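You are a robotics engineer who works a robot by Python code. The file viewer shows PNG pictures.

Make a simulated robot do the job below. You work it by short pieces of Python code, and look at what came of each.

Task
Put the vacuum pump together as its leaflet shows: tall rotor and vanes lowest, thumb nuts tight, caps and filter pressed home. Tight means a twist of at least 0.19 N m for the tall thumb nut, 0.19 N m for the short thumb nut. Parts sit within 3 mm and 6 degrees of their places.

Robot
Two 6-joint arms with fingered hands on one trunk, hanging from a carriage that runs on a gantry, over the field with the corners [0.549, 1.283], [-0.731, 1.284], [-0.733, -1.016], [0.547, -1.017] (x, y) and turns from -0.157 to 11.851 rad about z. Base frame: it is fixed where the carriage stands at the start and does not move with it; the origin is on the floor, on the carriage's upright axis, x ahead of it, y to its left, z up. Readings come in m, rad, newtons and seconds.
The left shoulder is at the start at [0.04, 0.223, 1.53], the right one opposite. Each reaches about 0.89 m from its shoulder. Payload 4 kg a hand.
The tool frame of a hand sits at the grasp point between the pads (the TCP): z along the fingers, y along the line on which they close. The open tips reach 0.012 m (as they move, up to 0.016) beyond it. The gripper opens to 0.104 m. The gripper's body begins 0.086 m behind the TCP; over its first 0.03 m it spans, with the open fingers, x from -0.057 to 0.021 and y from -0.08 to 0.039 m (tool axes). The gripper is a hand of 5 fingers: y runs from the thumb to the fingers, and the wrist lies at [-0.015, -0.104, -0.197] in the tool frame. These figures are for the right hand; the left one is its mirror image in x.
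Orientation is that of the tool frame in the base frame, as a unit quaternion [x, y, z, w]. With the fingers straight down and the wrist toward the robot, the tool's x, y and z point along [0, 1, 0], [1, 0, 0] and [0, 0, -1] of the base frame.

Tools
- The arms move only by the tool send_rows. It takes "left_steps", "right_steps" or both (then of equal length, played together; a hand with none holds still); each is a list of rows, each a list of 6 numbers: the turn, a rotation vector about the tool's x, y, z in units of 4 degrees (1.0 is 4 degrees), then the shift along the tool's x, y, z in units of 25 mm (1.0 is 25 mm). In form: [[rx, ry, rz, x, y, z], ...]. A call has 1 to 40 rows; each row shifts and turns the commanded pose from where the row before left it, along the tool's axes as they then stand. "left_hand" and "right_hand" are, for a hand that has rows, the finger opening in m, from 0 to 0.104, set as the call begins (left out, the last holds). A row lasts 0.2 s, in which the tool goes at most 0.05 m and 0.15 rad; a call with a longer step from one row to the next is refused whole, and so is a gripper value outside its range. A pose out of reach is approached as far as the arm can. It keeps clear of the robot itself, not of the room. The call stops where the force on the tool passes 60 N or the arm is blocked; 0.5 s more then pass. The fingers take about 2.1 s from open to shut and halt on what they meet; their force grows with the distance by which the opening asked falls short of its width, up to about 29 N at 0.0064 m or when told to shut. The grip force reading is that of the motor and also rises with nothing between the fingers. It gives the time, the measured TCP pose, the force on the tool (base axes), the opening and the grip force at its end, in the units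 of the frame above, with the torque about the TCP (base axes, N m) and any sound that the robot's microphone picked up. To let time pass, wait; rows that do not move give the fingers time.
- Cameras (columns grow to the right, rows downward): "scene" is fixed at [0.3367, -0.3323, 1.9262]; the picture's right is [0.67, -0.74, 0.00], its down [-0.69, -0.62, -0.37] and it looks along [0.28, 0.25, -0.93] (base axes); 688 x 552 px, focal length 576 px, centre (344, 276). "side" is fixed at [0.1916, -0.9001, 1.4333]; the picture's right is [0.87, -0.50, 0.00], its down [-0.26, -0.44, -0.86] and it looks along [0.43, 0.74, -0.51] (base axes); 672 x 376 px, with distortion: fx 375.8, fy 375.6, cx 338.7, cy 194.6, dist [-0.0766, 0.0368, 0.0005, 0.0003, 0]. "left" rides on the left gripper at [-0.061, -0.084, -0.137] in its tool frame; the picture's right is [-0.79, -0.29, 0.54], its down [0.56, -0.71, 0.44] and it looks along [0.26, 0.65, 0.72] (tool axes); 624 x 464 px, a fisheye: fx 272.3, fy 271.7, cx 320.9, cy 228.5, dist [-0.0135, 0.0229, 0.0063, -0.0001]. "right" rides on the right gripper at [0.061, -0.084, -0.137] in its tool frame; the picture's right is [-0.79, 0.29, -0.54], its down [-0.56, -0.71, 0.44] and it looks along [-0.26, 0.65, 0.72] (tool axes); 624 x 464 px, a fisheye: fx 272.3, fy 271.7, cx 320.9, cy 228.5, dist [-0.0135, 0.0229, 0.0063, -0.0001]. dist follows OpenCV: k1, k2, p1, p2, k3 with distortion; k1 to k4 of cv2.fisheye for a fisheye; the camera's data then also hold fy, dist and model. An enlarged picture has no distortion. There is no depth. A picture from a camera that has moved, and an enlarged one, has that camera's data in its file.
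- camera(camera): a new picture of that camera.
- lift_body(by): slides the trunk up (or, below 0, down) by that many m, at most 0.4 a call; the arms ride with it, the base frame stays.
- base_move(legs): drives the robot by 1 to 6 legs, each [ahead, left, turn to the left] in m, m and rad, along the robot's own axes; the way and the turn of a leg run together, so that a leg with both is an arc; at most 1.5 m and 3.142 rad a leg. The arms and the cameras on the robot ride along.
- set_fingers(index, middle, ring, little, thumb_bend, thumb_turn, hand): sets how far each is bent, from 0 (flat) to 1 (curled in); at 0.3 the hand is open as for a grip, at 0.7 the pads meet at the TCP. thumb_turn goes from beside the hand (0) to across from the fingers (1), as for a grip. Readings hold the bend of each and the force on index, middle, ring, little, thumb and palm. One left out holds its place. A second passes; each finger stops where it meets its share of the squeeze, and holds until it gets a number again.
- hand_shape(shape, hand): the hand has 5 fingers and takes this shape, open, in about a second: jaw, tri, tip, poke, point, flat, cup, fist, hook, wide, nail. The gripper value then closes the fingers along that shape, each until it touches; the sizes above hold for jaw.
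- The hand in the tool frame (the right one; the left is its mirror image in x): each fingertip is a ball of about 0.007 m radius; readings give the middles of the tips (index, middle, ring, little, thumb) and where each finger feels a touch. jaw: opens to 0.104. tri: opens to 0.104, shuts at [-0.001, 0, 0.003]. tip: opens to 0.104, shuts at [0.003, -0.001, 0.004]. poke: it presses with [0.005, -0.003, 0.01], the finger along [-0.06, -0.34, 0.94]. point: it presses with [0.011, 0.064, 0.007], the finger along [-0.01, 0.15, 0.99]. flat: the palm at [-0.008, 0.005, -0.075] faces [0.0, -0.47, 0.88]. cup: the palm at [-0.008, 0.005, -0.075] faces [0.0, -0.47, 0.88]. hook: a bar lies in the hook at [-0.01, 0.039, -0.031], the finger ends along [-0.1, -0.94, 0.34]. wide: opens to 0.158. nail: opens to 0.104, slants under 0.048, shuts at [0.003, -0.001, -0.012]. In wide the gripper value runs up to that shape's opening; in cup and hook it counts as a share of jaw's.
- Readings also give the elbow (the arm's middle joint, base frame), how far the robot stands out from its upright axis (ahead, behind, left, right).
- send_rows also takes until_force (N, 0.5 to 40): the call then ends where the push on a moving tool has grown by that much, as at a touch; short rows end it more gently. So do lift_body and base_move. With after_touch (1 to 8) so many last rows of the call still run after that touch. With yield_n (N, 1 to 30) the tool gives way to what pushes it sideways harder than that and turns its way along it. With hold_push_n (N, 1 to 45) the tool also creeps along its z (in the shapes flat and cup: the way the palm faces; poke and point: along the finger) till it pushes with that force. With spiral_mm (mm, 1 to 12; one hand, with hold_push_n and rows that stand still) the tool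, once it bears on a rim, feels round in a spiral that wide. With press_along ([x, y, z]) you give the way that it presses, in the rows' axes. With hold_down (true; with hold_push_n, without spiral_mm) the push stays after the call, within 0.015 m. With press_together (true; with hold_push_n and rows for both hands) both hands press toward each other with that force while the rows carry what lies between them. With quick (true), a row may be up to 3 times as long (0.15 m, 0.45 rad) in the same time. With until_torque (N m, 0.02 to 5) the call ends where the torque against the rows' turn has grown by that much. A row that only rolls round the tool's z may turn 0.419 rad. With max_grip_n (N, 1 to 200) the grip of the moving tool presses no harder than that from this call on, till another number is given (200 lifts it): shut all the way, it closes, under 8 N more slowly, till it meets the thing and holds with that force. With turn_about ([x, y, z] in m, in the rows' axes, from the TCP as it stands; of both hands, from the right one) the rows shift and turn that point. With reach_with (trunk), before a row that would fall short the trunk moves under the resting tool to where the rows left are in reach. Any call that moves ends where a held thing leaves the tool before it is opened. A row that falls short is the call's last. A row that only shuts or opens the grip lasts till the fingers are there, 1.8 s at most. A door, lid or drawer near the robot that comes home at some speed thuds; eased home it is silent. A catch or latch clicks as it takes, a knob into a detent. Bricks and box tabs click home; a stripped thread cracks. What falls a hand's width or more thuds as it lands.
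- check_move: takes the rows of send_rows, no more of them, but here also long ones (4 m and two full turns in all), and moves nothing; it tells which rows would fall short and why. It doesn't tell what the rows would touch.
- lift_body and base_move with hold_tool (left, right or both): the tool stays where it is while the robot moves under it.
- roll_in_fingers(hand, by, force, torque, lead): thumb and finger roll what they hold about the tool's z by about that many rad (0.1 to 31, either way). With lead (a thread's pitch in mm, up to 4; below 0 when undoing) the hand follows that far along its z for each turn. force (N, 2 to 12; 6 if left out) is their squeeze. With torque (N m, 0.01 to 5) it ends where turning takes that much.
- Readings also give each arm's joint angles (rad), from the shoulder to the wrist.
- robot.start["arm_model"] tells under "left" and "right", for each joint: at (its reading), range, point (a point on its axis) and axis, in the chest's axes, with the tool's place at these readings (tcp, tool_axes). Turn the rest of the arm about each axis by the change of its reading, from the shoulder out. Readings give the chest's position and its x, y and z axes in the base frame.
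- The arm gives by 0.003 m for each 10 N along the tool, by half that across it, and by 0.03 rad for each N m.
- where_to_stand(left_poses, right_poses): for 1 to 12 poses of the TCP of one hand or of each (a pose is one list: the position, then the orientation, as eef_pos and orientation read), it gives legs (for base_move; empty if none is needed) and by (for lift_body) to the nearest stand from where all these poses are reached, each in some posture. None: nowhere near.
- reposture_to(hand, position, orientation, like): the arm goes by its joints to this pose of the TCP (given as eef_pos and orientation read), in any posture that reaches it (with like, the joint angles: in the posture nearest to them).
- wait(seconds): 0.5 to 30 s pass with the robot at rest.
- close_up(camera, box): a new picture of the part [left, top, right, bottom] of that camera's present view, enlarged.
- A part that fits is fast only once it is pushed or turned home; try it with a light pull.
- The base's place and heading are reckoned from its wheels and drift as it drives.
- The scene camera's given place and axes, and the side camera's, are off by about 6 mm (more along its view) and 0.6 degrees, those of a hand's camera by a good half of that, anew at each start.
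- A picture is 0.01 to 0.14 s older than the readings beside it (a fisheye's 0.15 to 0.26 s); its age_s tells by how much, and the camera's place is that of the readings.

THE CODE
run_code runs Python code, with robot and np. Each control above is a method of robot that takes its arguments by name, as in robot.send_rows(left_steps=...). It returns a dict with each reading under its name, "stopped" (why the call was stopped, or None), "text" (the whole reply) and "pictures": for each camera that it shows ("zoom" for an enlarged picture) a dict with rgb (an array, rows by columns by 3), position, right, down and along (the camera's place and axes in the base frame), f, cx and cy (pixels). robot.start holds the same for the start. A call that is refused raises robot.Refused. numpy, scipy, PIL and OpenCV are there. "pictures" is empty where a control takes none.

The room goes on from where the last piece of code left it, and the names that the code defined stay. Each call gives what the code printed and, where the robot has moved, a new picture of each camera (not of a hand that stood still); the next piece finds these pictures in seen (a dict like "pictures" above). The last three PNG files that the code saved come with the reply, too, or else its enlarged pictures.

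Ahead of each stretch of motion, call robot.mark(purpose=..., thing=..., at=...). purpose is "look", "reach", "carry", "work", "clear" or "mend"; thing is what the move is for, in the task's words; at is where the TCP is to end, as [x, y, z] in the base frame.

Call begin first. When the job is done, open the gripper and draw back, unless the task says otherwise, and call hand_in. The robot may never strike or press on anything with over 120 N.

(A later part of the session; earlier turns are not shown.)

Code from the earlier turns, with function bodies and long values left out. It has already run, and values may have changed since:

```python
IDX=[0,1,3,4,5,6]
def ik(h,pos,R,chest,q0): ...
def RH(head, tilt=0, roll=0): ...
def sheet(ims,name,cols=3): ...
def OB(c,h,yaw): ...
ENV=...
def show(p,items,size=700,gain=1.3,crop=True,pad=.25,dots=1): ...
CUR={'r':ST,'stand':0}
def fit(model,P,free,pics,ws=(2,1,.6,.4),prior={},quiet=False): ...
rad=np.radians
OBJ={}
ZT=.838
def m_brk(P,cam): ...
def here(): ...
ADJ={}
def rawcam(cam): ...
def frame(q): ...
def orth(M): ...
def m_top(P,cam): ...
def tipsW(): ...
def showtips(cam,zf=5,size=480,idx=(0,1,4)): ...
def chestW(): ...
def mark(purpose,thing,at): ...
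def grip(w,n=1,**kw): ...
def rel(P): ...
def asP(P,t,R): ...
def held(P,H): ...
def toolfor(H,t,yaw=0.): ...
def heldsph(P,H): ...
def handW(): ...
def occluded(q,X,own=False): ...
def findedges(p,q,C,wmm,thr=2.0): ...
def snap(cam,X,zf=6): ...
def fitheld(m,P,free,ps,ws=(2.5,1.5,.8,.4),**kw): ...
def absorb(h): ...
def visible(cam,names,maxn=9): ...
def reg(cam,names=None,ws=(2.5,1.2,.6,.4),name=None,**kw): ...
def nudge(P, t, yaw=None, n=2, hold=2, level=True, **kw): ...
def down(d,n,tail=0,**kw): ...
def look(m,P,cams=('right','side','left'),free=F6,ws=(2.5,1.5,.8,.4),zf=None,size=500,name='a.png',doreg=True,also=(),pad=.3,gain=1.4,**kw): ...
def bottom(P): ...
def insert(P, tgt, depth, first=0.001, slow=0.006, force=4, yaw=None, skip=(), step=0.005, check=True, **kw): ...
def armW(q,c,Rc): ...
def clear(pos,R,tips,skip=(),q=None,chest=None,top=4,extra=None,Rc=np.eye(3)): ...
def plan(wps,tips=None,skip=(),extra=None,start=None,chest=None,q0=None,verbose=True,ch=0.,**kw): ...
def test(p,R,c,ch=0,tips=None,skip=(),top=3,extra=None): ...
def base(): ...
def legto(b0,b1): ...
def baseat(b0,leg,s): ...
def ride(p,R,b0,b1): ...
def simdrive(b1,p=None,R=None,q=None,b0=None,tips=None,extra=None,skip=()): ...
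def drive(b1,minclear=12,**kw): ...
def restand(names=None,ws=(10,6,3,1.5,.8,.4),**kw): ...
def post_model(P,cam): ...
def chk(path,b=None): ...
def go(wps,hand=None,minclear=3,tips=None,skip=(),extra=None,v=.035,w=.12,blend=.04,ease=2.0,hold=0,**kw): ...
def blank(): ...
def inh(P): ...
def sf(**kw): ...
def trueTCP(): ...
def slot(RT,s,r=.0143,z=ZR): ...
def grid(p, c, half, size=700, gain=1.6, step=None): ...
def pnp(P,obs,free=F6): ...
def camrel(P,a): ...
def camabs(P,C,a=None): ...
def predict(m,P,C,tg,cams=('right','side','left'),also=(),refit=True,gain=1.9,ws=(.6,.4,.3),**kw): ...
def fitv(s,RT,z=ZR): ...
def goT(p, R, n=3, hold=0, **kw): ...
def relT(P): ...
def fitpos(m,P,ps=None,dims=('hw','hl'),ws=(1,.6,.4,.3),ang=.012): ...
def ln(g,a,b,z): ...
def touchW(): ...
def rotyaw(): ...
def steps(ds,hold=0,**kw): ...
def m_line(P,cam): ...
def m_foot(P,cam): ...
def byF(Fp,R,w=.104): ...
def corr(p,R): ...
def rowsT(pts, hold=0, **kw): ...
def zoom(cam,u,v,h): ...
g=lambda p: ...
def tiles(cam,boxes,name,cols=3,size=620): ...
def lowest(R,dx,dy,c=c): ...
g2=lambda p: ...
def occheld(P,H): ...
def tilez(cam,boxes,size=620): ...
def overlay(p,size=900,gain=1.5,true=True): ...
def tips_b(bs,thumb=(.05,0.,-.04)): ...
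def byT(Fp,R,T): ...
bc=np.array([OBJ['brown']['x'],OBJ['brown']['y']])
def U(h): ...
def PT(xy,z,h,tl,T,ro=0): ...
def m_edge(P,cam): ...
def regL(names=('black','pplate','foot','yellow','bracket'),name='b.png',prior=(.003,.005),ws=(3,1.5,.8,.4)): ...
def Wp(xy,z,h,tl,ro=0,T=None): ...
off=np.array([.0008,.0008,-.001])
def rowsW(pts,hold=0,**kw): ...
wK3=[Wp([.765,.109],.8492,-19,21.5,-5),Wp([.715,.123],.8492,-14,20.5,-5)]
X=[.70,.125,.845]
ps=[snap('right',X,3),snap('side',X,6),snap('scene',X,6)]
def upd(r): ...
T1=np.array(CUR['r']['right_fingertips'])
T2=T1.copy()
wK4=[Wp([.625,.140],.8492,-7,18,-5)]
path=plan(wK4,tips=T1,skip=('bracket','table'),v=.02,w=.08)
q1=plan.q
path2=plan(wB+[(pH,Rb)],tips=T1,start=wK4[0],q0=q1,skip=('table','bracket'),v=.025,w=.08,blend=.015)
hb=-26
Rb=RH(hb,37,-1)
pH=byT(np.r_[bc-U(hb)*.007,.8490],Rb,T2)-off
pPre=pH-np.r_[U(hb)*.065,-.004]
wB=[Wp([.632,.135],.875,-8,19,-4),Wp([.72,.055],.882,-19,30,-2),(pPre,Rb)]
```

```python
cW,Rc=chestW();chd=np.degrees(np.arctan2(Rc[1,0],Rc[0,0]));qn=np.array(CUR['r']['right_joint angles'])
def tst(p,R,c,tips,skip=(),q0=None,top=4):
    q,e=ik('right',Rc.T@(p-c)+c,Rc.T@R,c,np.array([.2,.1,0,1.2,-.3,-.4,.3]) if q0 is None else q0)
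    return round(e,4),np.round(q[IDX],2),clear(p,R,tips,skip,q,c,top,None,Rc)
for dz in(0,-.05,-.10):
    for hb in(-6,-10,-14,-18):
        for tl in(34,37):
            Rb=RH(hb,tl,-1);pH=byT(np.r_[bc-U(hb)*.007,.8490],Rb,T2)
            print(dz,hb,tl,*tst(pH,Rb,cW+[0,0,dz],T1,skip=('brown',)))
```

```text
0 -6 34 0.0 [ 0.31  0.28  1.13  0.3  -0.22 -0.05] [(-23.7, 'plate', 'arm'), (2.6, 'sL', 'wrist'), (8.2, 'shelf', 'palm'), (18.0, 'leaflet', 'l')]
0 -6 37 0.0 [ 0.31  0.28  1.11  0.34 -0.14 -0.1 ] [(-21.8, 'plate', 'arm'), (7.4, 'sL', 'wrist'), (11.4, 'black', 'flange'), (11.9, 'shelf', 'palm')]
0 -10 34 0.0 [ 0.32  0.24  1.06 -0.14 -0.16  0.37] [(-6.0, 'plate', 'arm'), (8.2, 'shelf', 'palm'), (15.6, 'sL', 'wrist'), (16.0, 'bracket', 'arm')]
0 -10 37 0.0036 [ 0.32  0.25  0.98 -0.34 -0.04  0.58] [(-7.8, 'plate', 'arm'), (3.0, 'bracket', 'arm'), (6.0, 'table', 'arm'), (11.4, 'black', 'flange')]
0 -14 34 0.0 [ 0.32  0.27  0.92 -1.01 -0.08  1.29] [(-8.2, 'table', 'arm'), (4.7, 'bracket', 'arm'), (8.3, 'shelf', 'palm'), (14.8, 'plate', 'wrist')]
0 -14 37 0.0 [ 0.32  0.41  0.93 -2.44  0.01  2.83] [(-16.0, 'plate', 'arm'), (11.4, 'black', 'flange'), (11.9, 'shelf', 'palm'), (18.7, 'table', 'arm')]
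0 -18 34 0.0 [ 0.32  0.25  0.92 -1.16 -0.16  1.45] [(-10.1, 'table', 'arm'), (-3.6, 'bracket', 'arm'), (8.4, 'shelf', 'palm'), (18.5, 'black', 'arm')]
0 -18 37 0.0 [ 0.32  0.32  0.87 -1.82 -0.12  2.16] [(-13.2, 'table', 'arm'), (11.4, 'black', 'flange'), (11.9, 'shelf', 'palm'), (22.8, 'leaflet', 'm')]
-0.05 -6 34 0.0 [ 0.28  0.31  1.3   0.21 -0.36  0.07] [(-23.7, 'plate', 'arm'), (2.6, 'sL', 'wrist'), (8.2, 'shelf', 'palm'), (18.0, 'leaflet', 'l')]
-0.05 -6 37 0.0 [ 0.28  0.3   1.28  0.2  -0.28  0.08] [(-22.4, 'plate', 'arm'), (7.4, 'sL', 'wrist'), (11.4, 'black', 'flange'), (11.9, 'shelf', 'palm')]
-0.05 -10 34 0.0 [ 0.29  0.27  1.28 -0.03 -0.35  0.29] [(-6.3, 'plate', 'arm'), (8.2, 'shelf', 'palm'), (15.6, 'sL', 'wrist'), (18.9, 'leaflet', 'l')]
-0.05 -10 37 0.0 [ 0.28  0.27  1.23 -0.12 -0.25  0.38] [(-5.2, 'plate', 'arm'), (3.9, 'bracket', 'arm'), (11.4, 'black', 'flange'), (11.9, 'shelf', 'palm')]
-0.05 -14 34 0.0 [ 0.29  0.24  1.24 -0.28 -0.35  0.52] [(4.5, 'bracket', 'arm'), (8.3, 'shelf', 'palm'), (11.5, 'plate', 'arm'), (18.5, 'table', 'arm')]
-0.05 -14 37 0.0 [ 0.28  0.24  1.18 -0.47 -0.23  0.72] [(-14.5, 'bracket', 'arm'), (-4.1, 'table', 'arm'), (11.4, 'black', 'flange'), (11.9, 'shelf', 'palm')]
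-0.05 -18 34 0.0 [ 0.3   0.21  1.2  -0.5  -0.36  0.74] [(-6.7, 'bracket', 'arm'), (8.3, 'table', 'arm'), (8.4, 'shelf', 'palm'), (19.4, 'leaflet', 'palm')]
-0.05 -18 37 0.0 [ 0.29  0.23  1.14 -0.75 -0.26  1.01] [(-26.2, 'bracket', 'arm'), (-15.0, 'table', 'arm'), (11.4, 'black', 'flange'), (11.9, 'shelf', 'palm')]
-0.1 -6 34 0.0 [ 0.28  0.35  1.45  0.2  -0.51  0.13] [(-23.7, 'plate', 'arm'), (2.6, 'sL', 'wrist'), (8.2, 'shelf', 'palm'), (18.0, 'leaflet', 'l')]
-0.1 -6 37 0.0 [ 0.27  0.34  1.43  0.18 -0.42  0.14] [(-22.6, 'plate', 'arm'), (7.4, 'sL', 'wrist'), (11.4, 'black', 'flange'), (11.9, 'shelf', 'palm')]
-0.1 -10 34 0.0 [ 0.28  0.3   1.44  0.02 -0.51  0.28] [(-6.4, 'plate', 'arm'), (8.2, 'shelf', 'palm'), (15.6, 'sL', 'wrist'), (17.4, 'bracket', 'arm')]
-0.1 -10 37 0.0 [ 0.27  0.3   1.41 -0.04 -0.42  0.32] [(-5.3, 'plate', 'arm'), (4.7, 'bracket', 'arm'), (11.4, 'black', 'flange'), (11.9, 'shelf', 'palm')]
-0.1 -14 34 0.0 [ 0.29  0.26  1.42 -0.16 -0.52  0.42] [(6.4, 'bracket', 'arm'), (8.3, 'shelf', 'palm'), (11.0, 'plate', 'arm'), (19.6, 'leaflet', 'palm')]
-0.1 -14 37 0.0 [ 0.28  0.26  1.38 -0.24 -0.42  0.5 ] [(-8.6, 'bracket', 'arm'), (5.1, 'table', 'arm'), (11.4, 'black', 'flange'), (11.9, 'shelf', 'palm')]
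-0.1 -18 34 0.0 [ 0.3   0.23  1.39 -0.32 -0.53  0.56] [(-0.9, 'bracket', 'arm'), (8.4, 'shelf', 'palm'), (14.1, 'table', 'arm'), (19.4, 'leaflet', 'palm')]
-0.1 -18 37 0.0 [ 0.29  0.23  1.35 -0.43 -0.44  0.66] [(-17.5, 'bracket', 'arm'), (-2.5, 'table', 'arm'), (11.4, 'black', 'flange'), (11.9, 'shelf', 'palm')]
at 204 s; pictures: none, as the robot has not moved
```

```python
ps=[snap('scene',[.60,.14,.845],6),snap('side',[.60,.14,.845],6)]
K=dict(OBJ['bracket'],x=.601,y=.141,yaw=rad(0))
ims=[show(p,[(m_brk,K)],600,crop=False) for p in ps];sheet(ims,'a.png',2)
def brkenv(K):
    a=OB([K['x'],K['y'],ZT+.00125],[.015,.0523,.00125],np.degrees(K['yaw']));b=OB([K['x'],K['y'],ZT+.0075],[.015,.016,.0075],np.degrees(K['yaw']))
    return lambda P: np.minimum(a(P),b(P))
ENV['bracket']=brkenv(K)
for dz in(0,-.05):
    for hb in(-14,-17,-20):
        for tl,b in((26,.29),(28,.31),(30,.33),(32,.35)):
            Th=T1.copy();Th[:2]=tips_b([b,b,.1,.1])[:2];To=T1.copy();To[:4]=tips_b([.10,.10,.1,.1])[:4]
            Rb=RH(hb,tl,-1);pH=byT(np.r_[bc-U(hb)*.009,.8485],Rb,Th)
            print(dz,hb,tl,np.round((To@Rb.T+pH)[:2,2],3),*tst(pH,Rb,cW+[0,0,dz],To,skip=('brown',)))
```

```text
0 -14 26 [0.873 0.872] 0.0 [ 0.29  0.23  1.18 -0.16 -0.42  0.4 ] [(6.0, 'shelf', 'palm'), (10.4, 'plate', 'palm'), (20.4, 'leaflet', 'palm'), (27.3, 'table', 'm')]
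0 -14 28 [0.875 0.875] 0.0 [ 0.29  0.22  1.15 -0.22 -0.35  0.46] [(7.2, 'shelf', 'palm'), (12.4, 'plate', 'palm'), (21.0, 'leaflet', 'palm'), (28.6, 'sL', 'wrist')]
0 -14 30 [0.877 0.877] 0.0 [ 0.3   0.22  1.11 -0.3  -0.28  0.55] [(8.8, 'shelf', 'palm'), (12.9, 'plate', 'arm'), (21.1, 'leaflet', 'l'), (26.1, 'black', 'flange')]
0 -14 32 [0.879 0.879] 0.0 [ 0.3   0.23  1.05 -0.46 -0.21  0.7 ] [(10.1, 'shelf', 'palm'), (13.5, 'plate', 'arm'), (14.6, 'bracket', 'arm'), (14.6, 'table', 'arm')]
0 -17 26 [0.873 0.872] 0.0 [ 0.3   0.2   1.16 -0.31 -0.42  0.55] [(5.9, 'shelf', 'palm'), (15.7, 'plate', 'palm'), (20.2, 'leaflet', 'palm'), (27.3, 'table', 'm')]
0 -17 28 [0.875 0.875] 0.0 [ 0.3   0.2   1.12 -0.39 -0.36  0.63] [(7.1, 'shelf', 'palm'), (17.3, 'plate', 'palm'), (20.9, 'leaflet', 'palm'), (28.7, 'bracket', 'arm')]
0 -17 30 [0.877 0.877] 0.0 [ 0.3   0.21  1.07 -0.51 -0.29  0.76] [(8.6, 'shelf', 'palm'), (17.6, 'bracket', 'arm'), (19.3, 'plate', 'palm'), (19.8, 'table', 'arm')]
0 -17 32 [0.879 0.879] 0.0 [ 0.3   0.22  1.01 -0.72 -0.22  0.98] [(4.0, 'table', 'arm'), (4.1, 'bracket', 'arm'), (10.1, 'shelf', 'palm'), (20.4, 'leaflet', 'l')]
0 -20 26 [0.873 0.872] 0.0 [ 0.31  0.18  1.13 -0.44 -0.44  0.69] [(5.7, 'shelf', 'palm'), (20.0, 'leaflet', 'palm'), (20.9, 'plate', 'palm'), (27.3, 'table', 'm')]
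0 -20 28 [0.875 0.875] 0.0 [ 0.31  0.19  1.09 -0.54 -0.38  0.79] [(6.9, 'shelf', 'palm'), (19.3, 'bracket', 'arm'), (20.6, 'leaflet', 'palm'), (22.3, 'plate', 'palm')]
0 -20 30 [0.877 0.877] 0.0 [ 0.31  0.19  1.05 -0.68 -0.31  0.93] [(8.5, 'shelf', 'palm'), (10.7, 'bracket', 'arm'), (13.2, 'table', 'arm'), (21.6, 'leaflet', 'palm')]
0 -20 32 [0.879 0.879] 0.0 [ 0.31  0.21  0.99 -0.89 -0.25  1.16] [(-1.8, 'bracket', 'arm'), (-0.8, 'table', 'arm'), (10.0, 'shelf', 'palm'), (20.7, 'leaflet', 'l')]
-0.05 -14 26 [0.873 0.872] 0.0 [ 0.28  0.25  1.36 -0.09 -0.59  0.35] [(6.0, 'shelf', 'palm'), (10.4, 'plate', 'palm'), (20.4, 'leaflet', 'palm'), (27.3, 'table', 'm')]
-0.05 -14 28 [0.875 0.875] 0.0 [ 0.28  0.25  1.34 -0.12 -0.53  0.38] [(7.2, 'shelf', 'palm'), (12.4, 'plate', 'palm'), (21.0, 'leaflet', 'palm'), (28.6, 'sL', 'wrist')]
-0.05 -14 30 [0.877 0.877] 0.0 [ 0.28  0.24  1.32 -0.16 -0.47  0.42] [(8.8, 'shelf', 'palm'), (12.1, 'plate', 'arm'), (21.1, 'leaflet', 'l'), (26.1, 'black', 'flange')]
-0.05 -14 32 [0.879 0.879] 0.0 [ 0.27  0.24  1.29 -0.21 -0.41  0.47] [(10.1, 'shelf', 'palm'), (12.0, 'plate', 'arm'), (20.0, 'leaflet', 'l'), (21.6, 'black', 'flange')]
-0.05 -17 26 [0.873 0.872] 0.0 [ 0.29  0.22  1.35 -0.2  -0.6   0.45] [(5.9, 'shelf', 'palm'), (15.7, 'plate', 'palm'), (20.2, 'leaflet', 'palm'), (27.3, 'table', 'm')]
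-0.05 -17 28 [0.875 0.875] 0.0 [ 0.29  0.22  1.32 -0.24 -0.54  0.49] [(7.1, 'shelf', 'palm'), (17.3, 'plate', 'palm'), (20.9, 'leaflet', 'palm'), (29.7, 'table', 'm')]
-0.05 -17 30 [0.877 0.877] 0.0 [ 0.28  0.22  1.3  -0.3  -0.48  0.54] [(8.6, 'shelf', 'palm'), (19.3, 'plate', 'palm'), (21.5, 'leaflet', 'l'), (24.5, 'bracket', 'arm')]
-0.05 -17 32 [0.879 0.879] 0.0 [ 0.28  0.22  1.26 -0.36 -0.42  0.61] [(10.1, 'shelf', 'palm'), (16.5, 'bracket', 'arm'), (19.0, 'table', 'arm'), (20.4, 'leaflet', 'l')]
-0.05 -20 26 [0.873 0.872] 0.0 [ 0.3   0.2   1.33 -0.31 -0.61  0.54] [(5.7, 'shelf', 'palm'), (20.0, 'leaflet', 'palm'), (20.9, 'plate', 'palm'), (27.3, 'table', 'm')]
-0.05 -20 28 [0.875 0.875] 0.0 [ 0.29  0.2   1.3  -0.36 -0.55  0.59] [(6.9, 'shelf', 'palm'), (20.6, 'leaflet', 'palm'), (22.3, 'plate', 'palm'), (23.9, 'bracket', 'arm')]
-0.05 -20 30 [0.877 0.877] 0.0 [ 0.29  0.2   1.27 -0.42 -0.5   0.65] [(8.5, 'shelf', 'palm'), (15.5, 'bracket', 'arm'), (21.6, 'leaflet', 'palm'), (24.0, 'plate', 'palm')]
-0.05 -20 32 [0.879 0.879] 0.0 [ 0.29  0.2   1.24 -0.5  -0.44  0.74] [(7.2, 'bracket', 'arm'), (10.0, 'shelf', 'palm'), (13.2, 'table', 'arm'), (20.7, 'leaflet', 'l')]
at 204 s; pictures: a.png
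```

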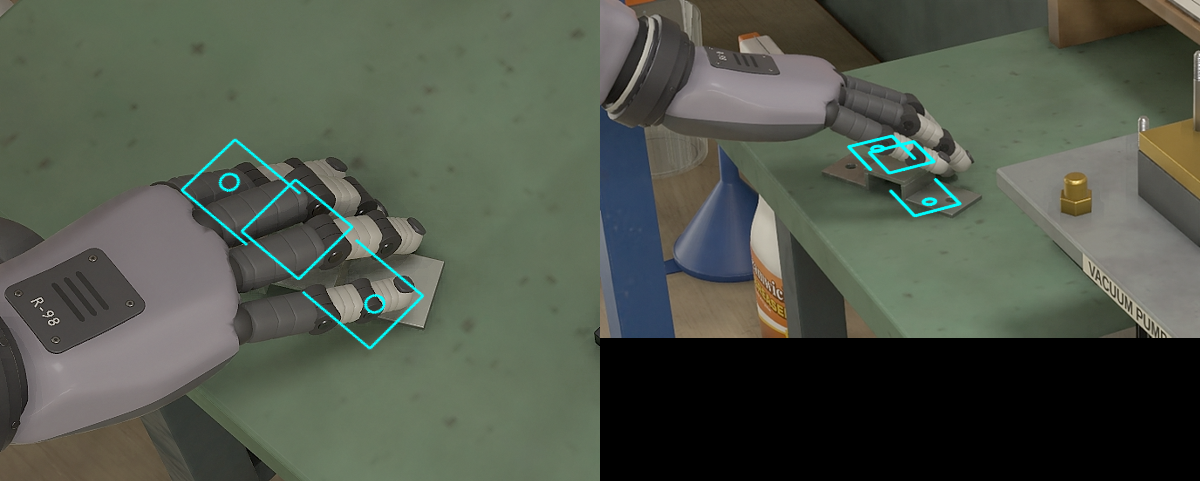

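```python
for p in ps: p['t']=-1
K0=dict(OBJ['bracket'],x=.597,y=.123,yaw=rad(25))
K=fit(m_brk,K0,['x','y','yaw'],ps[1:],(6,4,2,1,.5))
sheet([show(p,[(m_brk,K)],600,crop=False) for p in ps],'a.png',2)
ENV['bracket']=brkenv(K)
for dz in(0,-.05):
    for hb in(-14,-16):
        for tl,b in((28,.31),(30,.33)):
            Th=T1.copy();Th[:2]=tips_b([b,b,.1,.1])[:2];To=T1.copy();To[:2]=tips_b([.13,.13,.1,.1])[:2]
            Rb=RH(hb,tl,-1);pH=byT(np.r_[bc-U(hb)*.009,.8485],Rb,Th)
            print(dz,hb,tl,np.round((To@Rb.T+pH)[:2,2],3),*tst(pH,Rb,cW+[0,0,dz],To,skip=('brown',),top=5))
```

```text
{'x': 596.47, 'y': 129.04, 'yaw': 27.21} [('side', 324, 0.6)]
0 -14 28 [0.87 0.87] 0.0 [ 0.29  0.22  1.15 -0.22 -0.35  0.46] [(7.2, 'shelf', 'palm'), (12.4, 'plate', 'palm'), (21.0, 'leaflet', 'palm'), (25.3, 'table', 'm'), (28.6, 'sL', 'wrist')]
0 -14 30 [0.872 0.872] 0.0 [ 0.3   0.22  1.11 -0.3  -0.28  0.55] [(8.8, 'shelf', 'palm'), (12.9, 'plate', 'arm'), (22.0, 'leaflet', 'palm'), (23.8, 'bracket', 'arm'), (26.1, 'black', 'flange')]
0 -16 28 [0.87 0.87] 0.0 [ 0.3   0.21  1.13 -0.33 -0.36  0.57] [(7.1, 'shelf', 'palm'), (15.8, 'plate', 'palm'), (20.9, 'leaflet', 'palm'), (25.3, 'table', 'm'), (26.8, 'bracket', 'arm')]
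0 -16 30 [0.872 0.872] 0.0 [ 0.3   0.21  1.08 -0.45 -0.29  0.69] [(8.7, 'shelf', 'palm'), (16.1, 'bracket', 'arm'), (17.9, 'plate', 'palm'), (21.9, 'leaflet', 'palm'), (22.7, 'table', 'arm')]
-0.05 -14 28 [0.87 0.87] 0.0 [ 0.28  0.25  1.34 -0.12 -0.53  0.38] [(7.2, 'shelf', 'palm'), (12.4, 'plate', 'palm'), (21.0, 'leaflet', 'palm'), (25.3, 'table', 'm'), (28.6, 'sL', 'wrist')]
-0.05 -14 30 [0.872 0.872] 0.0 [ 0.28  0.24  1.32 -0.16 -0.47  0.42] [(8.8, 'shelf', 'palm'), (12.1, 'plate', 'arm'), (22.0, 'leaflet', 'palm'), (26.1, 'black', 'flange'), (27.1, 'bracket', 'arm')]
-0.05 -16 28 [0.87 0.87] 0.0 [ 0.28  0.23  1.33 -0.2  -0.54  0.45] [(7.1, 'shelf', 'palm'), (15.8, 'plate', 'palm'), (20.9, 'leaflet', 'palm'), (25.3, 'table', 'm'), (29.1, 'bracket', 'arm')]
-0.05 -16 30 [0.872 0.872] 0.0 [ 0.28  0.23  1.3  -0.25 -0.48  0.5 ] [(8.7, 'shelf', 'palm'), (17.9, 'plate', 'palm'), (21.1, 'bracket', 'arm'), (21.9, 'leaflet', 'palm'), (26.1, 'black', 'flange')]
at 204 s; pictures: a.png
```

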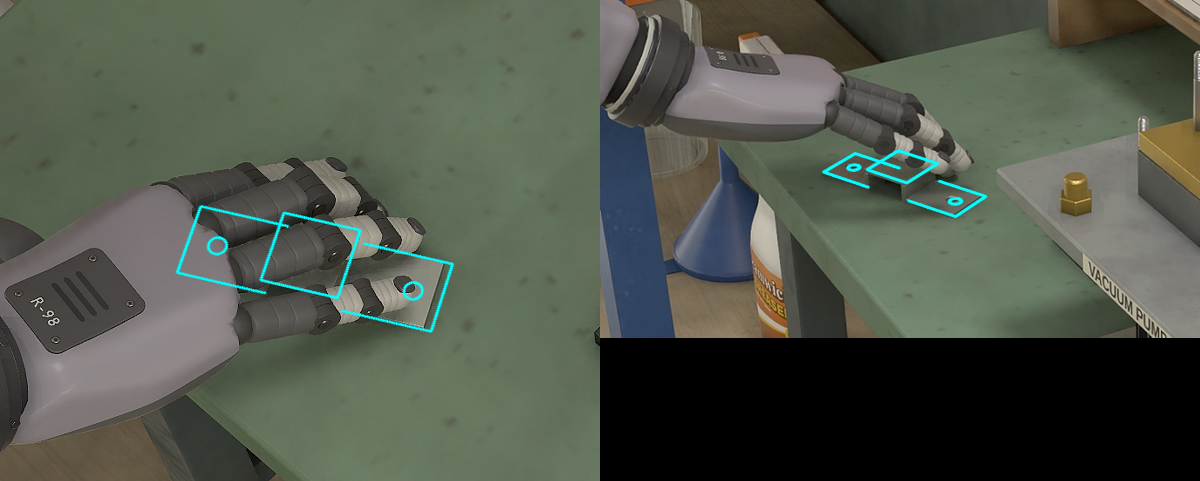

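```python
OBJ['bracket']=dict(K,x=.5955,y=.130);ENV['bracket']=brkenv(OBJ['bracket'])
r=sf(index=.14,middle=.13,ring=.12,little=.12)
T1=np.array(r['right_fingertips']);T2=T1.copy();T2[:2]=tips_b([.32,.32,.1,.1])[:2]
hb=-15;Rb=RH(hb,29.5,-1);pH=byT(np.r_[bc-U(hb)*.009,.8485],Rb,T2)-off
print((T1@Rb.T+pH+off).round(4))
pPre=pH-np.r_[U(hb)*.075,-.004]
p0,R0n=here()
wB=[(p0+[.012,-.002,.018],R0n),Wp([.715,.06],.885,-13,24,-2),(pPre,Rb)]
path=plan(wB+[(pH,Rb)],tips=T1,v=.025,w=.08,blend=.015);print(chk(path))
```

```text
t 205.1 stop:None W [0.5546 0.1438 0.8278] [-6.89 18.25 -4.97] F [0.2, 0.0, -0.3] M [-0.02, 0.02, -0.02] w 0.1588 ff [0.0, 0.0, 0.1, 0.0, 0.0, 0.1]
  tips [[0.0133, 0.0804, -0.0093], [-0.0102, 0.0862, -0.0051], [-0.0342, 0.0828, -0.0112], [-0.0576, 0.0655, -0.0259], [0.1078, -0.0429, -0.0866]] [0.13, 0.13, 0.12, 0.14, 0.1, 0.0] None
[[ 0.8563 -0.0154  0.8715]
 [ 0.8569 -0.0399  0.8711]
 [ 0.8447 -0.0614  0.8751]
 [ 0.817  -0.0779  0.8797]
 [ 0.7415  0.1146  0.8766]]
14 rows ikerr 0.0000 margins [0.81 0.25 0.46 2.5  1.23 2.37] |j6|>0.31 qend [ 0.29  0.22  1.12 -0.34 -0.31  0.58] 
   [(7.7, 'shelf', 'palm', 0.94), (10.1, 'plate', 'palm', 0.83), (11.1, 'brown', 'm', 0.98), (14.1, 'bracket', 'm', 0.0), (20.6, 'table', 'm', 0.0), (21.5, 'leaflet', 'palm', 0.98)]
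every row is in reach
at 205 s; pictures: scene, side
```

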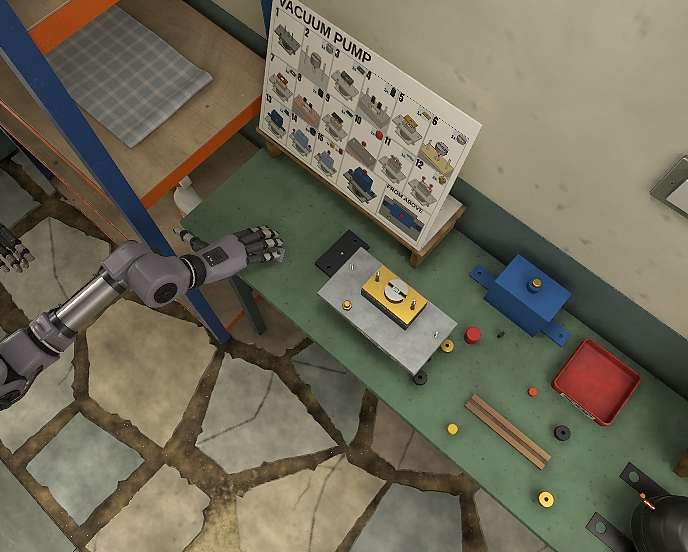

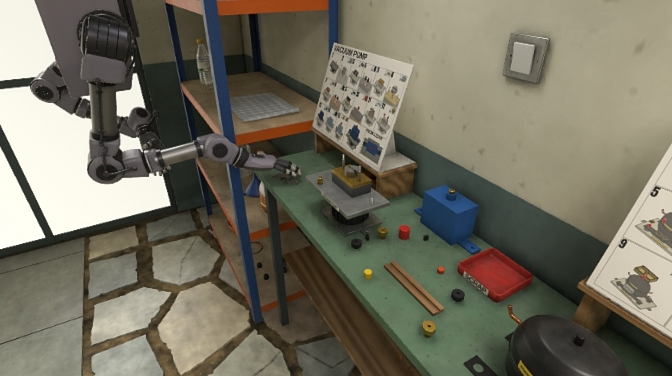

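```python
T2[:2]=tips_b([.305,.305,.1,.1])[:2];pH=byT(np.r_[bc-U(hb)*.008,.8485],Rb,T2)-off
print((T1@Rb.T+pH+off).round(4)[:2])
pPre=pH-np.r_[U(hb-4)*.07,-.003]
wB=[(p0+[.012,-.002,.018],R0n),Wp([.715,.06],.885,-13,24,-2),(pPre,Rb)]
r=go(wB,tips=T1,v=.025,w=.08,blend=.015,hold=2)
print(np.round(tipsW()+off,4));ADJ.pop('right',None)
X=here()[0]+[-.01,0,.05]
sheet([overlay(snap('scene',X,4),800,true=False),overlay(snap('side',X+[.03,0,0],6),800,true=False)],'a.png',2)
```

```text
[[ 0.8556 -0.0153  0.8706]
 [ 0.8562 -0.0399  0.8701]]
12 rows ikerr 0.0000 margins [0.81 0.25 0.46 2.49 1.23 2.37] |j6|>0.40 qend [ 0.06  0.21  1.42 -0.38 -0.4   0.63] 
   [(13.5, 'bracket', 'm', 0.0), (17.7, 'plate', 'l', 0.97), (20.2, 'table', 'm', 0.0), (25.2, 'black', 'm', 0.74), (27.1, 'shelf', 'i', 0.97), (28.7, 'brown', 'm', 0.97)]
t 208.3 stop:None W [0.7199 0.0103 0.8256] [-15.    29.37  -0.93] F [0.0, -0.5, -0.1] M [-0.03, -0.01, 0.04] w 0.1589 ff [0.0, 0.0, 0.0, 0.0, 0.1, 0.0]
  > right joints allow a turn about the tool's z of: [2.618, 0.0]
  miss mm [-2.01 -0.35 -1.47] deg [0.09 0.11 0.03]
[[ 0.7875  0.0071  0.8719]
 [ 0.7881 -0.0174  0.8715]
 [ 0.776  -0.0389  0.8755]
 [ 0.7492 -0.055   0.8819]
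 [ 0.6726  0.137   0.8775]]
at 208 s; pictures: scene, right, side, a.png
```

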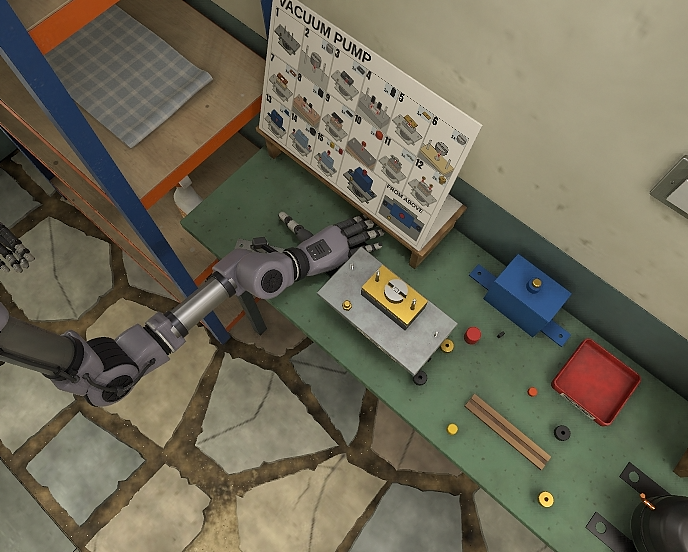

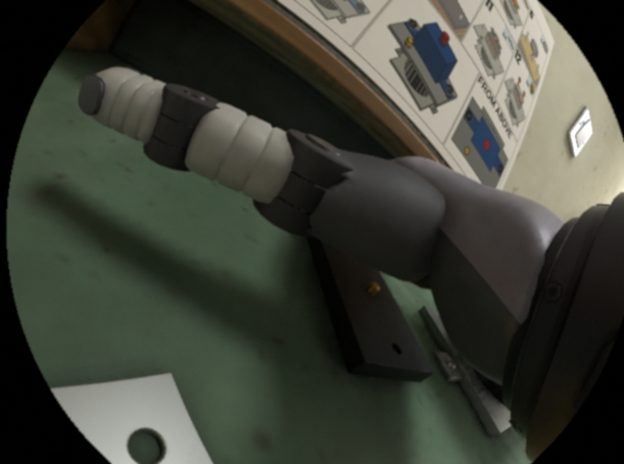

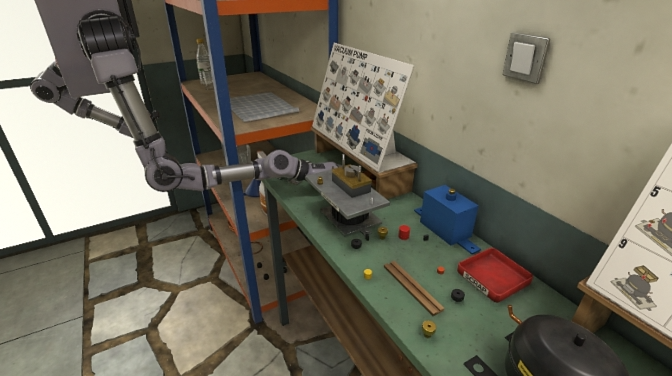

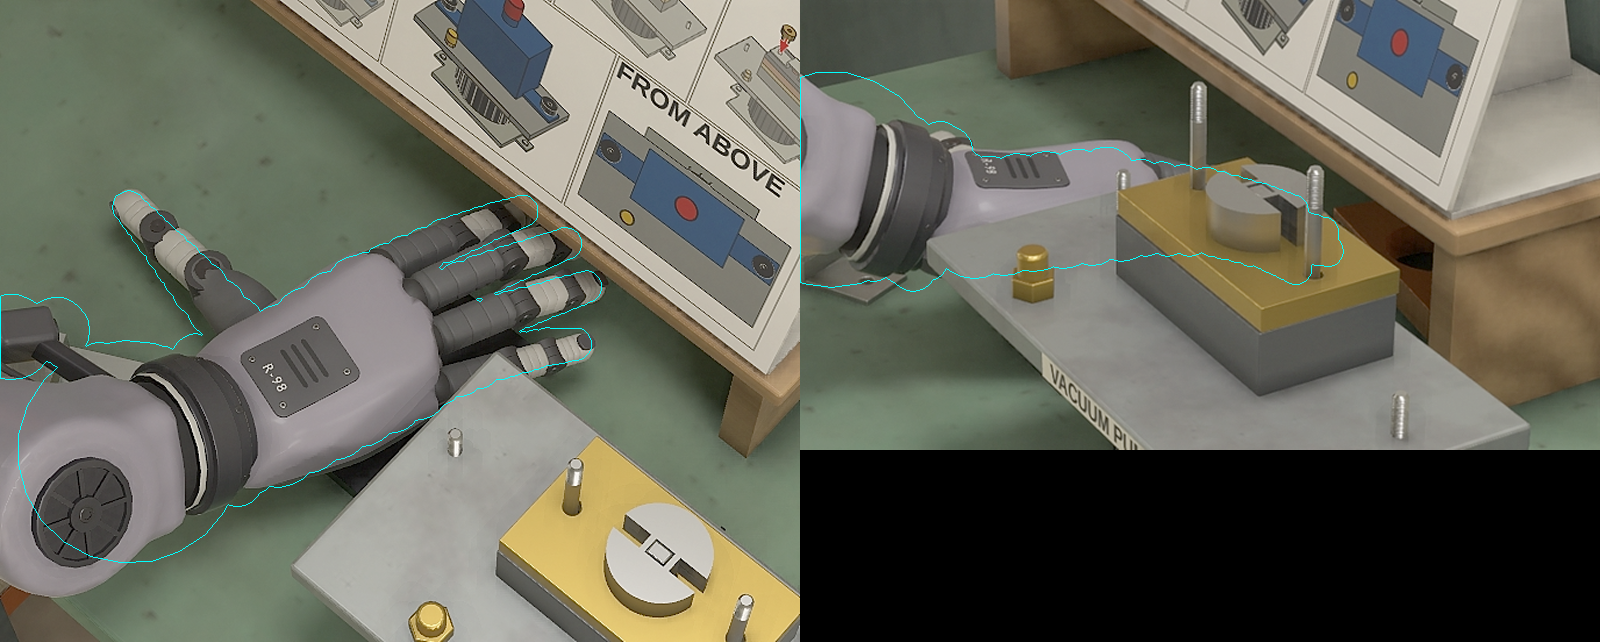

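```python
regL(('black','foot'),prior=(.002,.003))
p0,R0n=here();pHd=pH-[0,0,.0015]
pts=[(p0+(pHd-p0)*a+[0,0,-.001*np.sin(np.pi*a)],Rb) for a in(.15,.35,.55,.75,.9,1)]
r=rowsW(pts,until_force=4,hold=1)
X=np.r_[bc,.855];p=snap('side',X,6)
sheet([overlay(p,900,gain=2.2,true=False),g2(snap('right',[.78,0,.91],3))],'a.png',2)
```

```text
['black']
right reg [1.34 0.09 0.07] [ 0.02  0.03 -0.33] [(183, 0.72)]
true-here [ 1.4 -1.  -1.5] [-0.33 -0.04  0.01]
t 211.6 stop:None W [ 0.7902 -0.0118  0.8227] [-15.    29.37  -0.93] F [1.1, 0.0, -0.2] M [0.0, 0.01, 0.02] w 0.159 ff [0.1, 0.0, 0.0, 0.0, 0.0, 0.1]
  > right joints allow a turn about the tool's z of: [0.0, 0.0]
  tips [[0.8578, -0.015, 0.869], [0.8584, -0.0396, 0.8686]] None
at 212 s; pictures: scene, right, side, b.png, a.png
```

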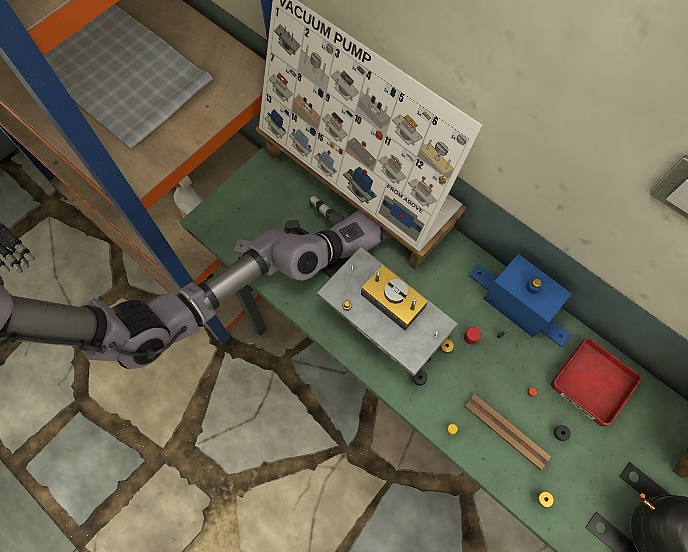

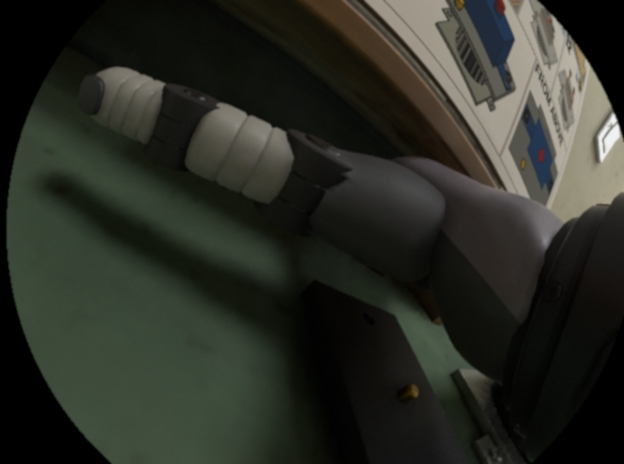

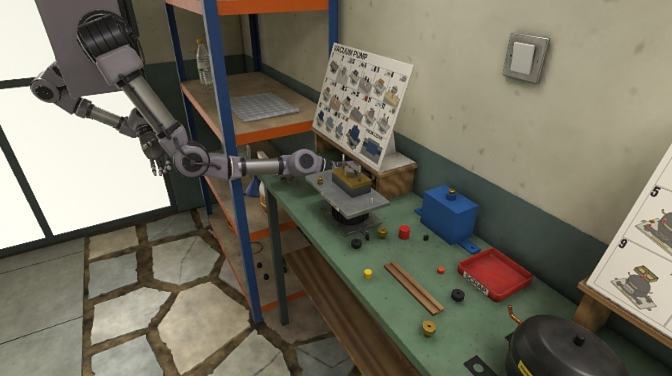

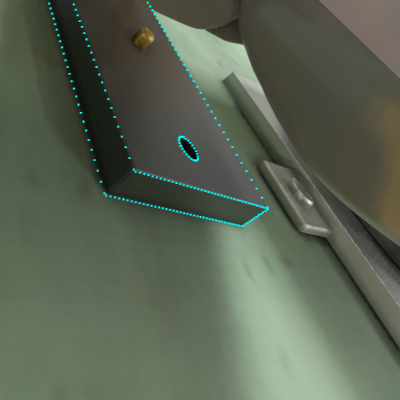

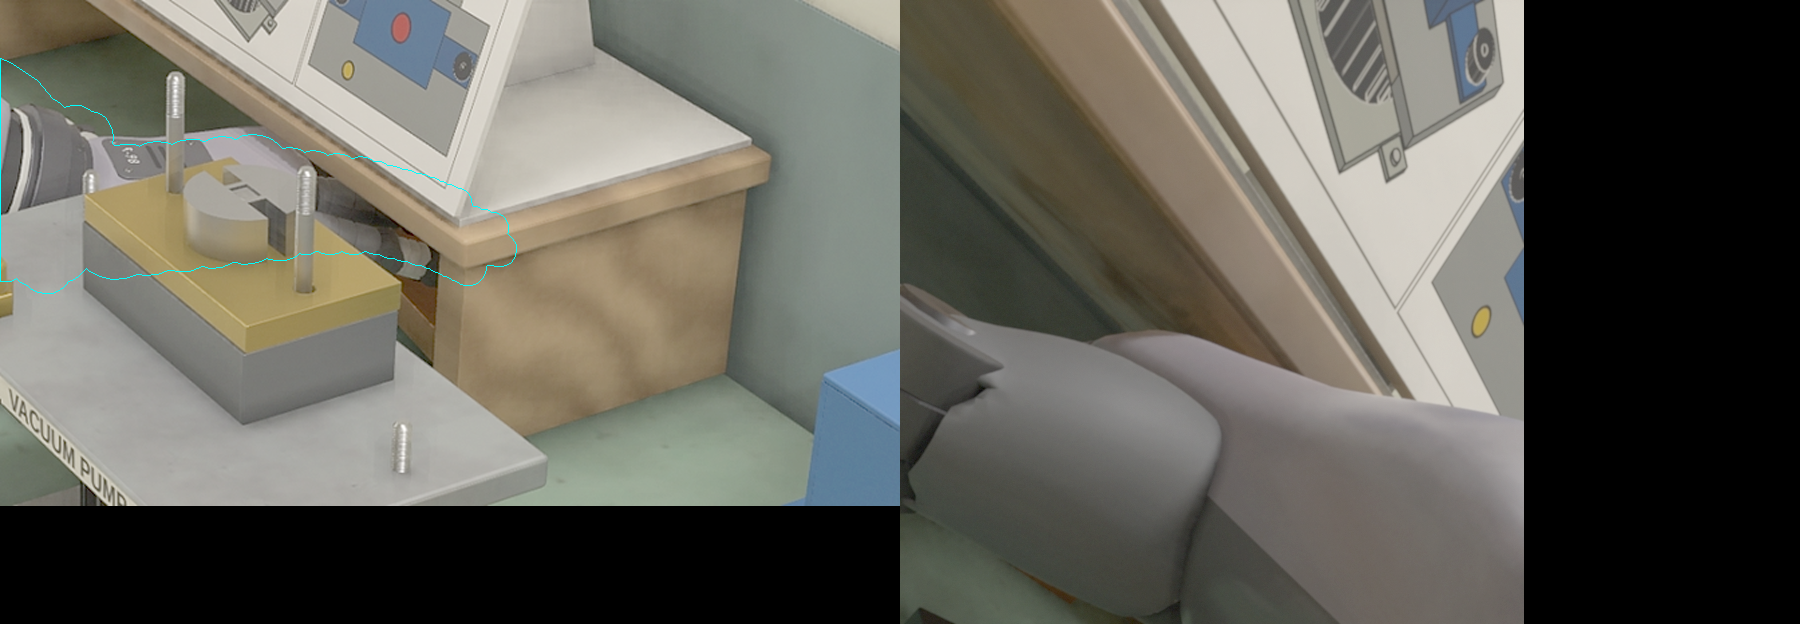

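```python
r=sf(index=.305,middle=.30)
print(np.round(tipsW()+off,4),touchW())
sheet([g2(snap('side',np.r_[bc,.855],6)),g2(snap('right',[.82,-.04,.85],4))],'a.png',2)
```

```text
t 212.8 stop:None W [ 0.7902 -0.0119  0.8215] [-15.    29.37  -0.93] F [2.1, -0.8, 1.6] M [0.02, 0.0, -0.05] w 0.152 ff [1.8, 0.0, 0.0, 0.0, 0.0, 0.0]
  tips [[0.0112, 0.0589, 0.0027], [-0.01, 0.0594, 0.0036], [-0.0342, 0.0828, -0.0112], [-0.0569, 0.067, -0.0271], [0.1079, -0.0433, -0.0881]] [0.29, 0.3, 0.12, 0.12, 0.09, 0.0] [[0.013, 0.0461, -0.0119], None, None, None, None]
[[ 0.8448 -0.014   0.8469]
 [ 0.84   -0.0347  0.8466]
 [ 0.8463 -0.0612  0.8714]
 [ 0.8195 -0.0772  0.8778]
 [ 0.7419  0.1152  0.8745]] [array([ 0.8269, -0.0081,  0.8543]), None, None, None, None]
at 213 s; pictures: scene, right, side, a.png
```

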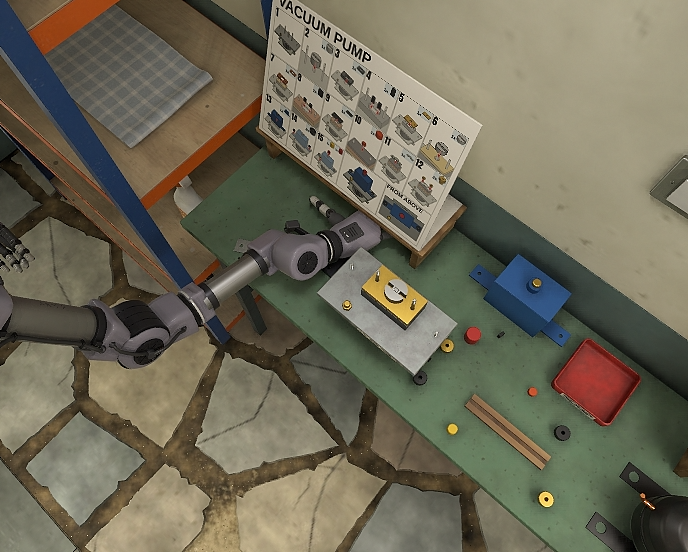

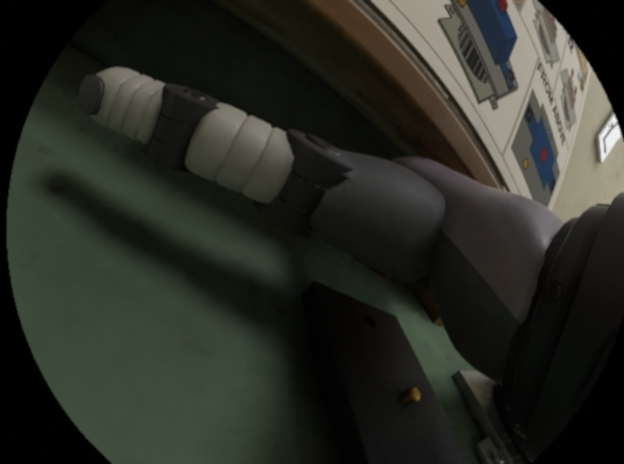

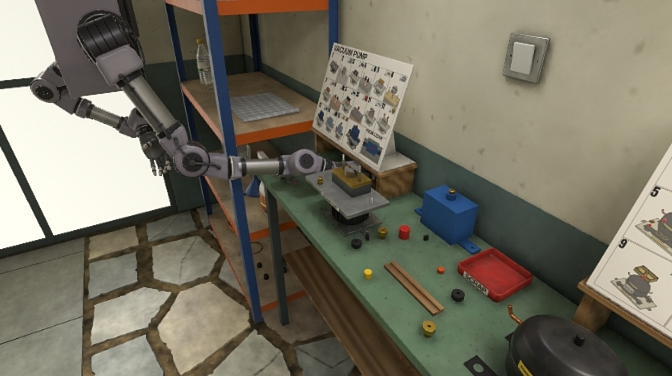

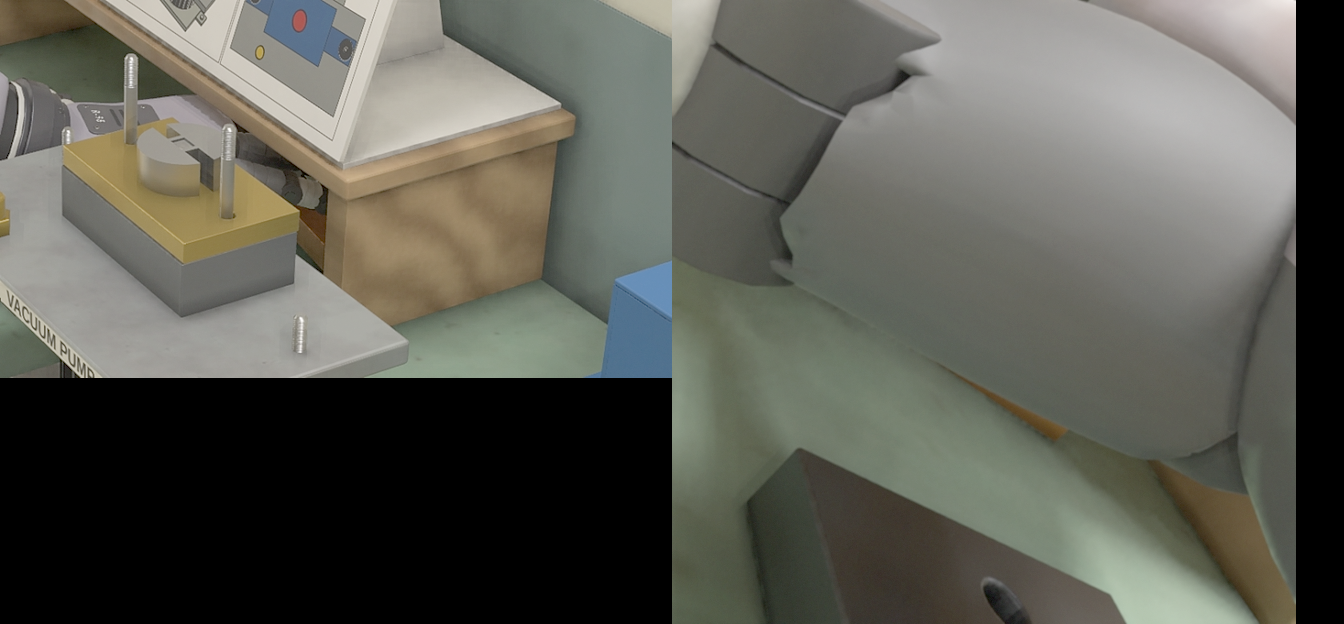

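```python
T2=np.array(CUR['r']['right_fingertips'])
wD=[Wp([.836,.02],.8475,-12,28.5,-1,T2),Wp([.813,.085],.8478,-5,24,-1,T2),Wp([.785,.102],.848,-3,21,-1,T2)]
wD2=[Wp([.697,.102],.848,-2,17,-1,T2)]
path=plan(wD+wD2,tips=T2,skip=('brown',),v=.015,w=.08,blend=.02);print(chk(path))
for p,R in wD+wD2: print(*tst(p+off,R,cW,T2,skip=('brown',),top=5))
```

```text
18 rows ikerr 0.0000 margins [1.04 0.47 0.63 2.52 1.19 2.42] |j6|>0.30 qend [-0.12  0.11  1.88  0.02 -0.82  0.08] 
   [(2.7, 'table', 'm', 0.0), (7.4, 'shelf', 'palm', 0.32), (19.0, 'plate', 'arm', 0.0), (19.7, 'bracket', 'arm', 0.06), (24.4, 'leaflet', 'palm', 0.0), (24.9, 'black', 'flange', 0.0)]
every row is in reach
0.0 [ 0.26  0.15  1.21 -0.28 -0.36  0.46] [(2.4, 'table', 'm'), (10.6, 'shelf', 'palm'), (21.8, 'bracket', 'arm'), (25.1, 'leaflet', 'palm'), (30.5, 'black', 'flange')]
0.0 [ 0.18  0.08  1.44 -0.06 -0.56  0.14] [(2.7, 'table', 'm'), (9.4, 'shelf', 'palm'), (26.0, 'leaflet', 'palm'), (48.5, 'black', 'l'), (49.3, 'bracket', 'flange')]
0.0 [ 0.12  0.07  1.57 -0.02 -0.68  0.08] [(2.8, 'table', 'm'), (16.8, 'shelf', 'l'), (33.6, 'leaflet', 'l'), (41.1, 'black', 'l'), (48.3, 'bracket', 'flange')]
0.0 [-0.11  0.11  1.87  0.02 -0.82  0.08] [(2.8, 'table', 'm'), (31.8, 'black', 'l'), (46.0, 'bracket', 't'), (65.4, 'shelf', 'r'), (81.5, 'leaflet', 'r')]
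at 213 s; pictures: scene, side
```

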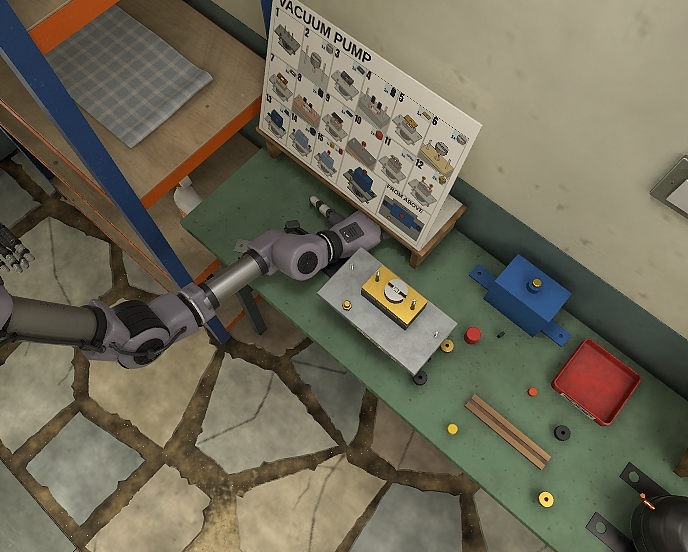

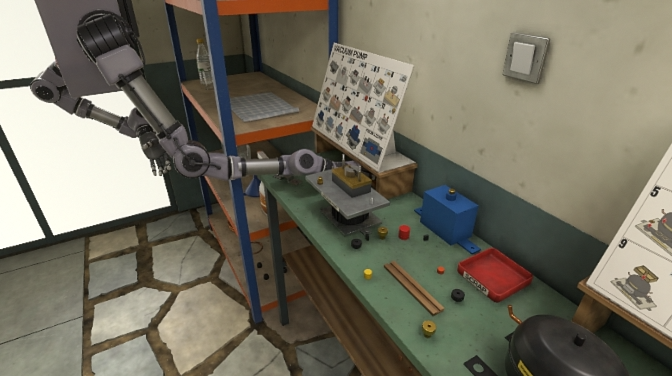

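```python
mark('work','brown stator (draw it out from under the shelf)',wD2[0][0])
wD=[Wp([.836,.02],.8475,-12,28.8,-1,T2),Wp([.813,.085],.8478,-6,25.5,-1,T2),Wp([.79,.102],.848,-3,22,-1,T2)]
r=go(wD,tips=T2,skip=('brown',),v=.012,w=.08,blend=.02,minclear=2,hold=1)
print(np.round(tipsW()+off,4)[:2],touchW())
X=[.78,.09,.85];ps=[snap('right',X,2.6),snap('side',X,6),snap('scene',X,6)]
sheet([g2(p) for p in ps],'a.png',2)
```

```text
14 rows ikerr 0.0000 margins [1.27 0.47 0.96 2.52 1.36 2.42] |j6|>0.30 qend [ 0.12  0.07  1.56 -0.02 -0.65  0.08] 
   [(2.7, 'table', 'm', 0.0), (8.7, 'shelf', 'palm', 0.46), (18.5, 'plate', 'arm', 0.0), (18.7, 'bracket', 'arm', 0.15), (24.4, 'leaflet', 'palm', 0.0), (24.8, 'black', 'flange', 0.0)]
t 215.9 stop:None W [0.7349 0.1052 0.8313] [-3.13 22.46 -1.11] F [1.5, -1.9, 2.7] M [0.08, -0.11, -0.11] w 0.1532 ff [3.4, 0.1, 0.1, 0.0, 0.1, 0.2]
  > right joints allow a turn about the tool's z of: [2.793, -2.967]
  miss mm [1.67 1.62 1.53] deg [-0.12 -0.45 -0.17]
[[0.7935 0.1135 0.8528]
 [0.7913 0.0929 0.8498]] [array([0.7849, 0.1172, 0.8552]), None, None, None, None]
at 216 s; pictures: scene, right, side, a.png
```

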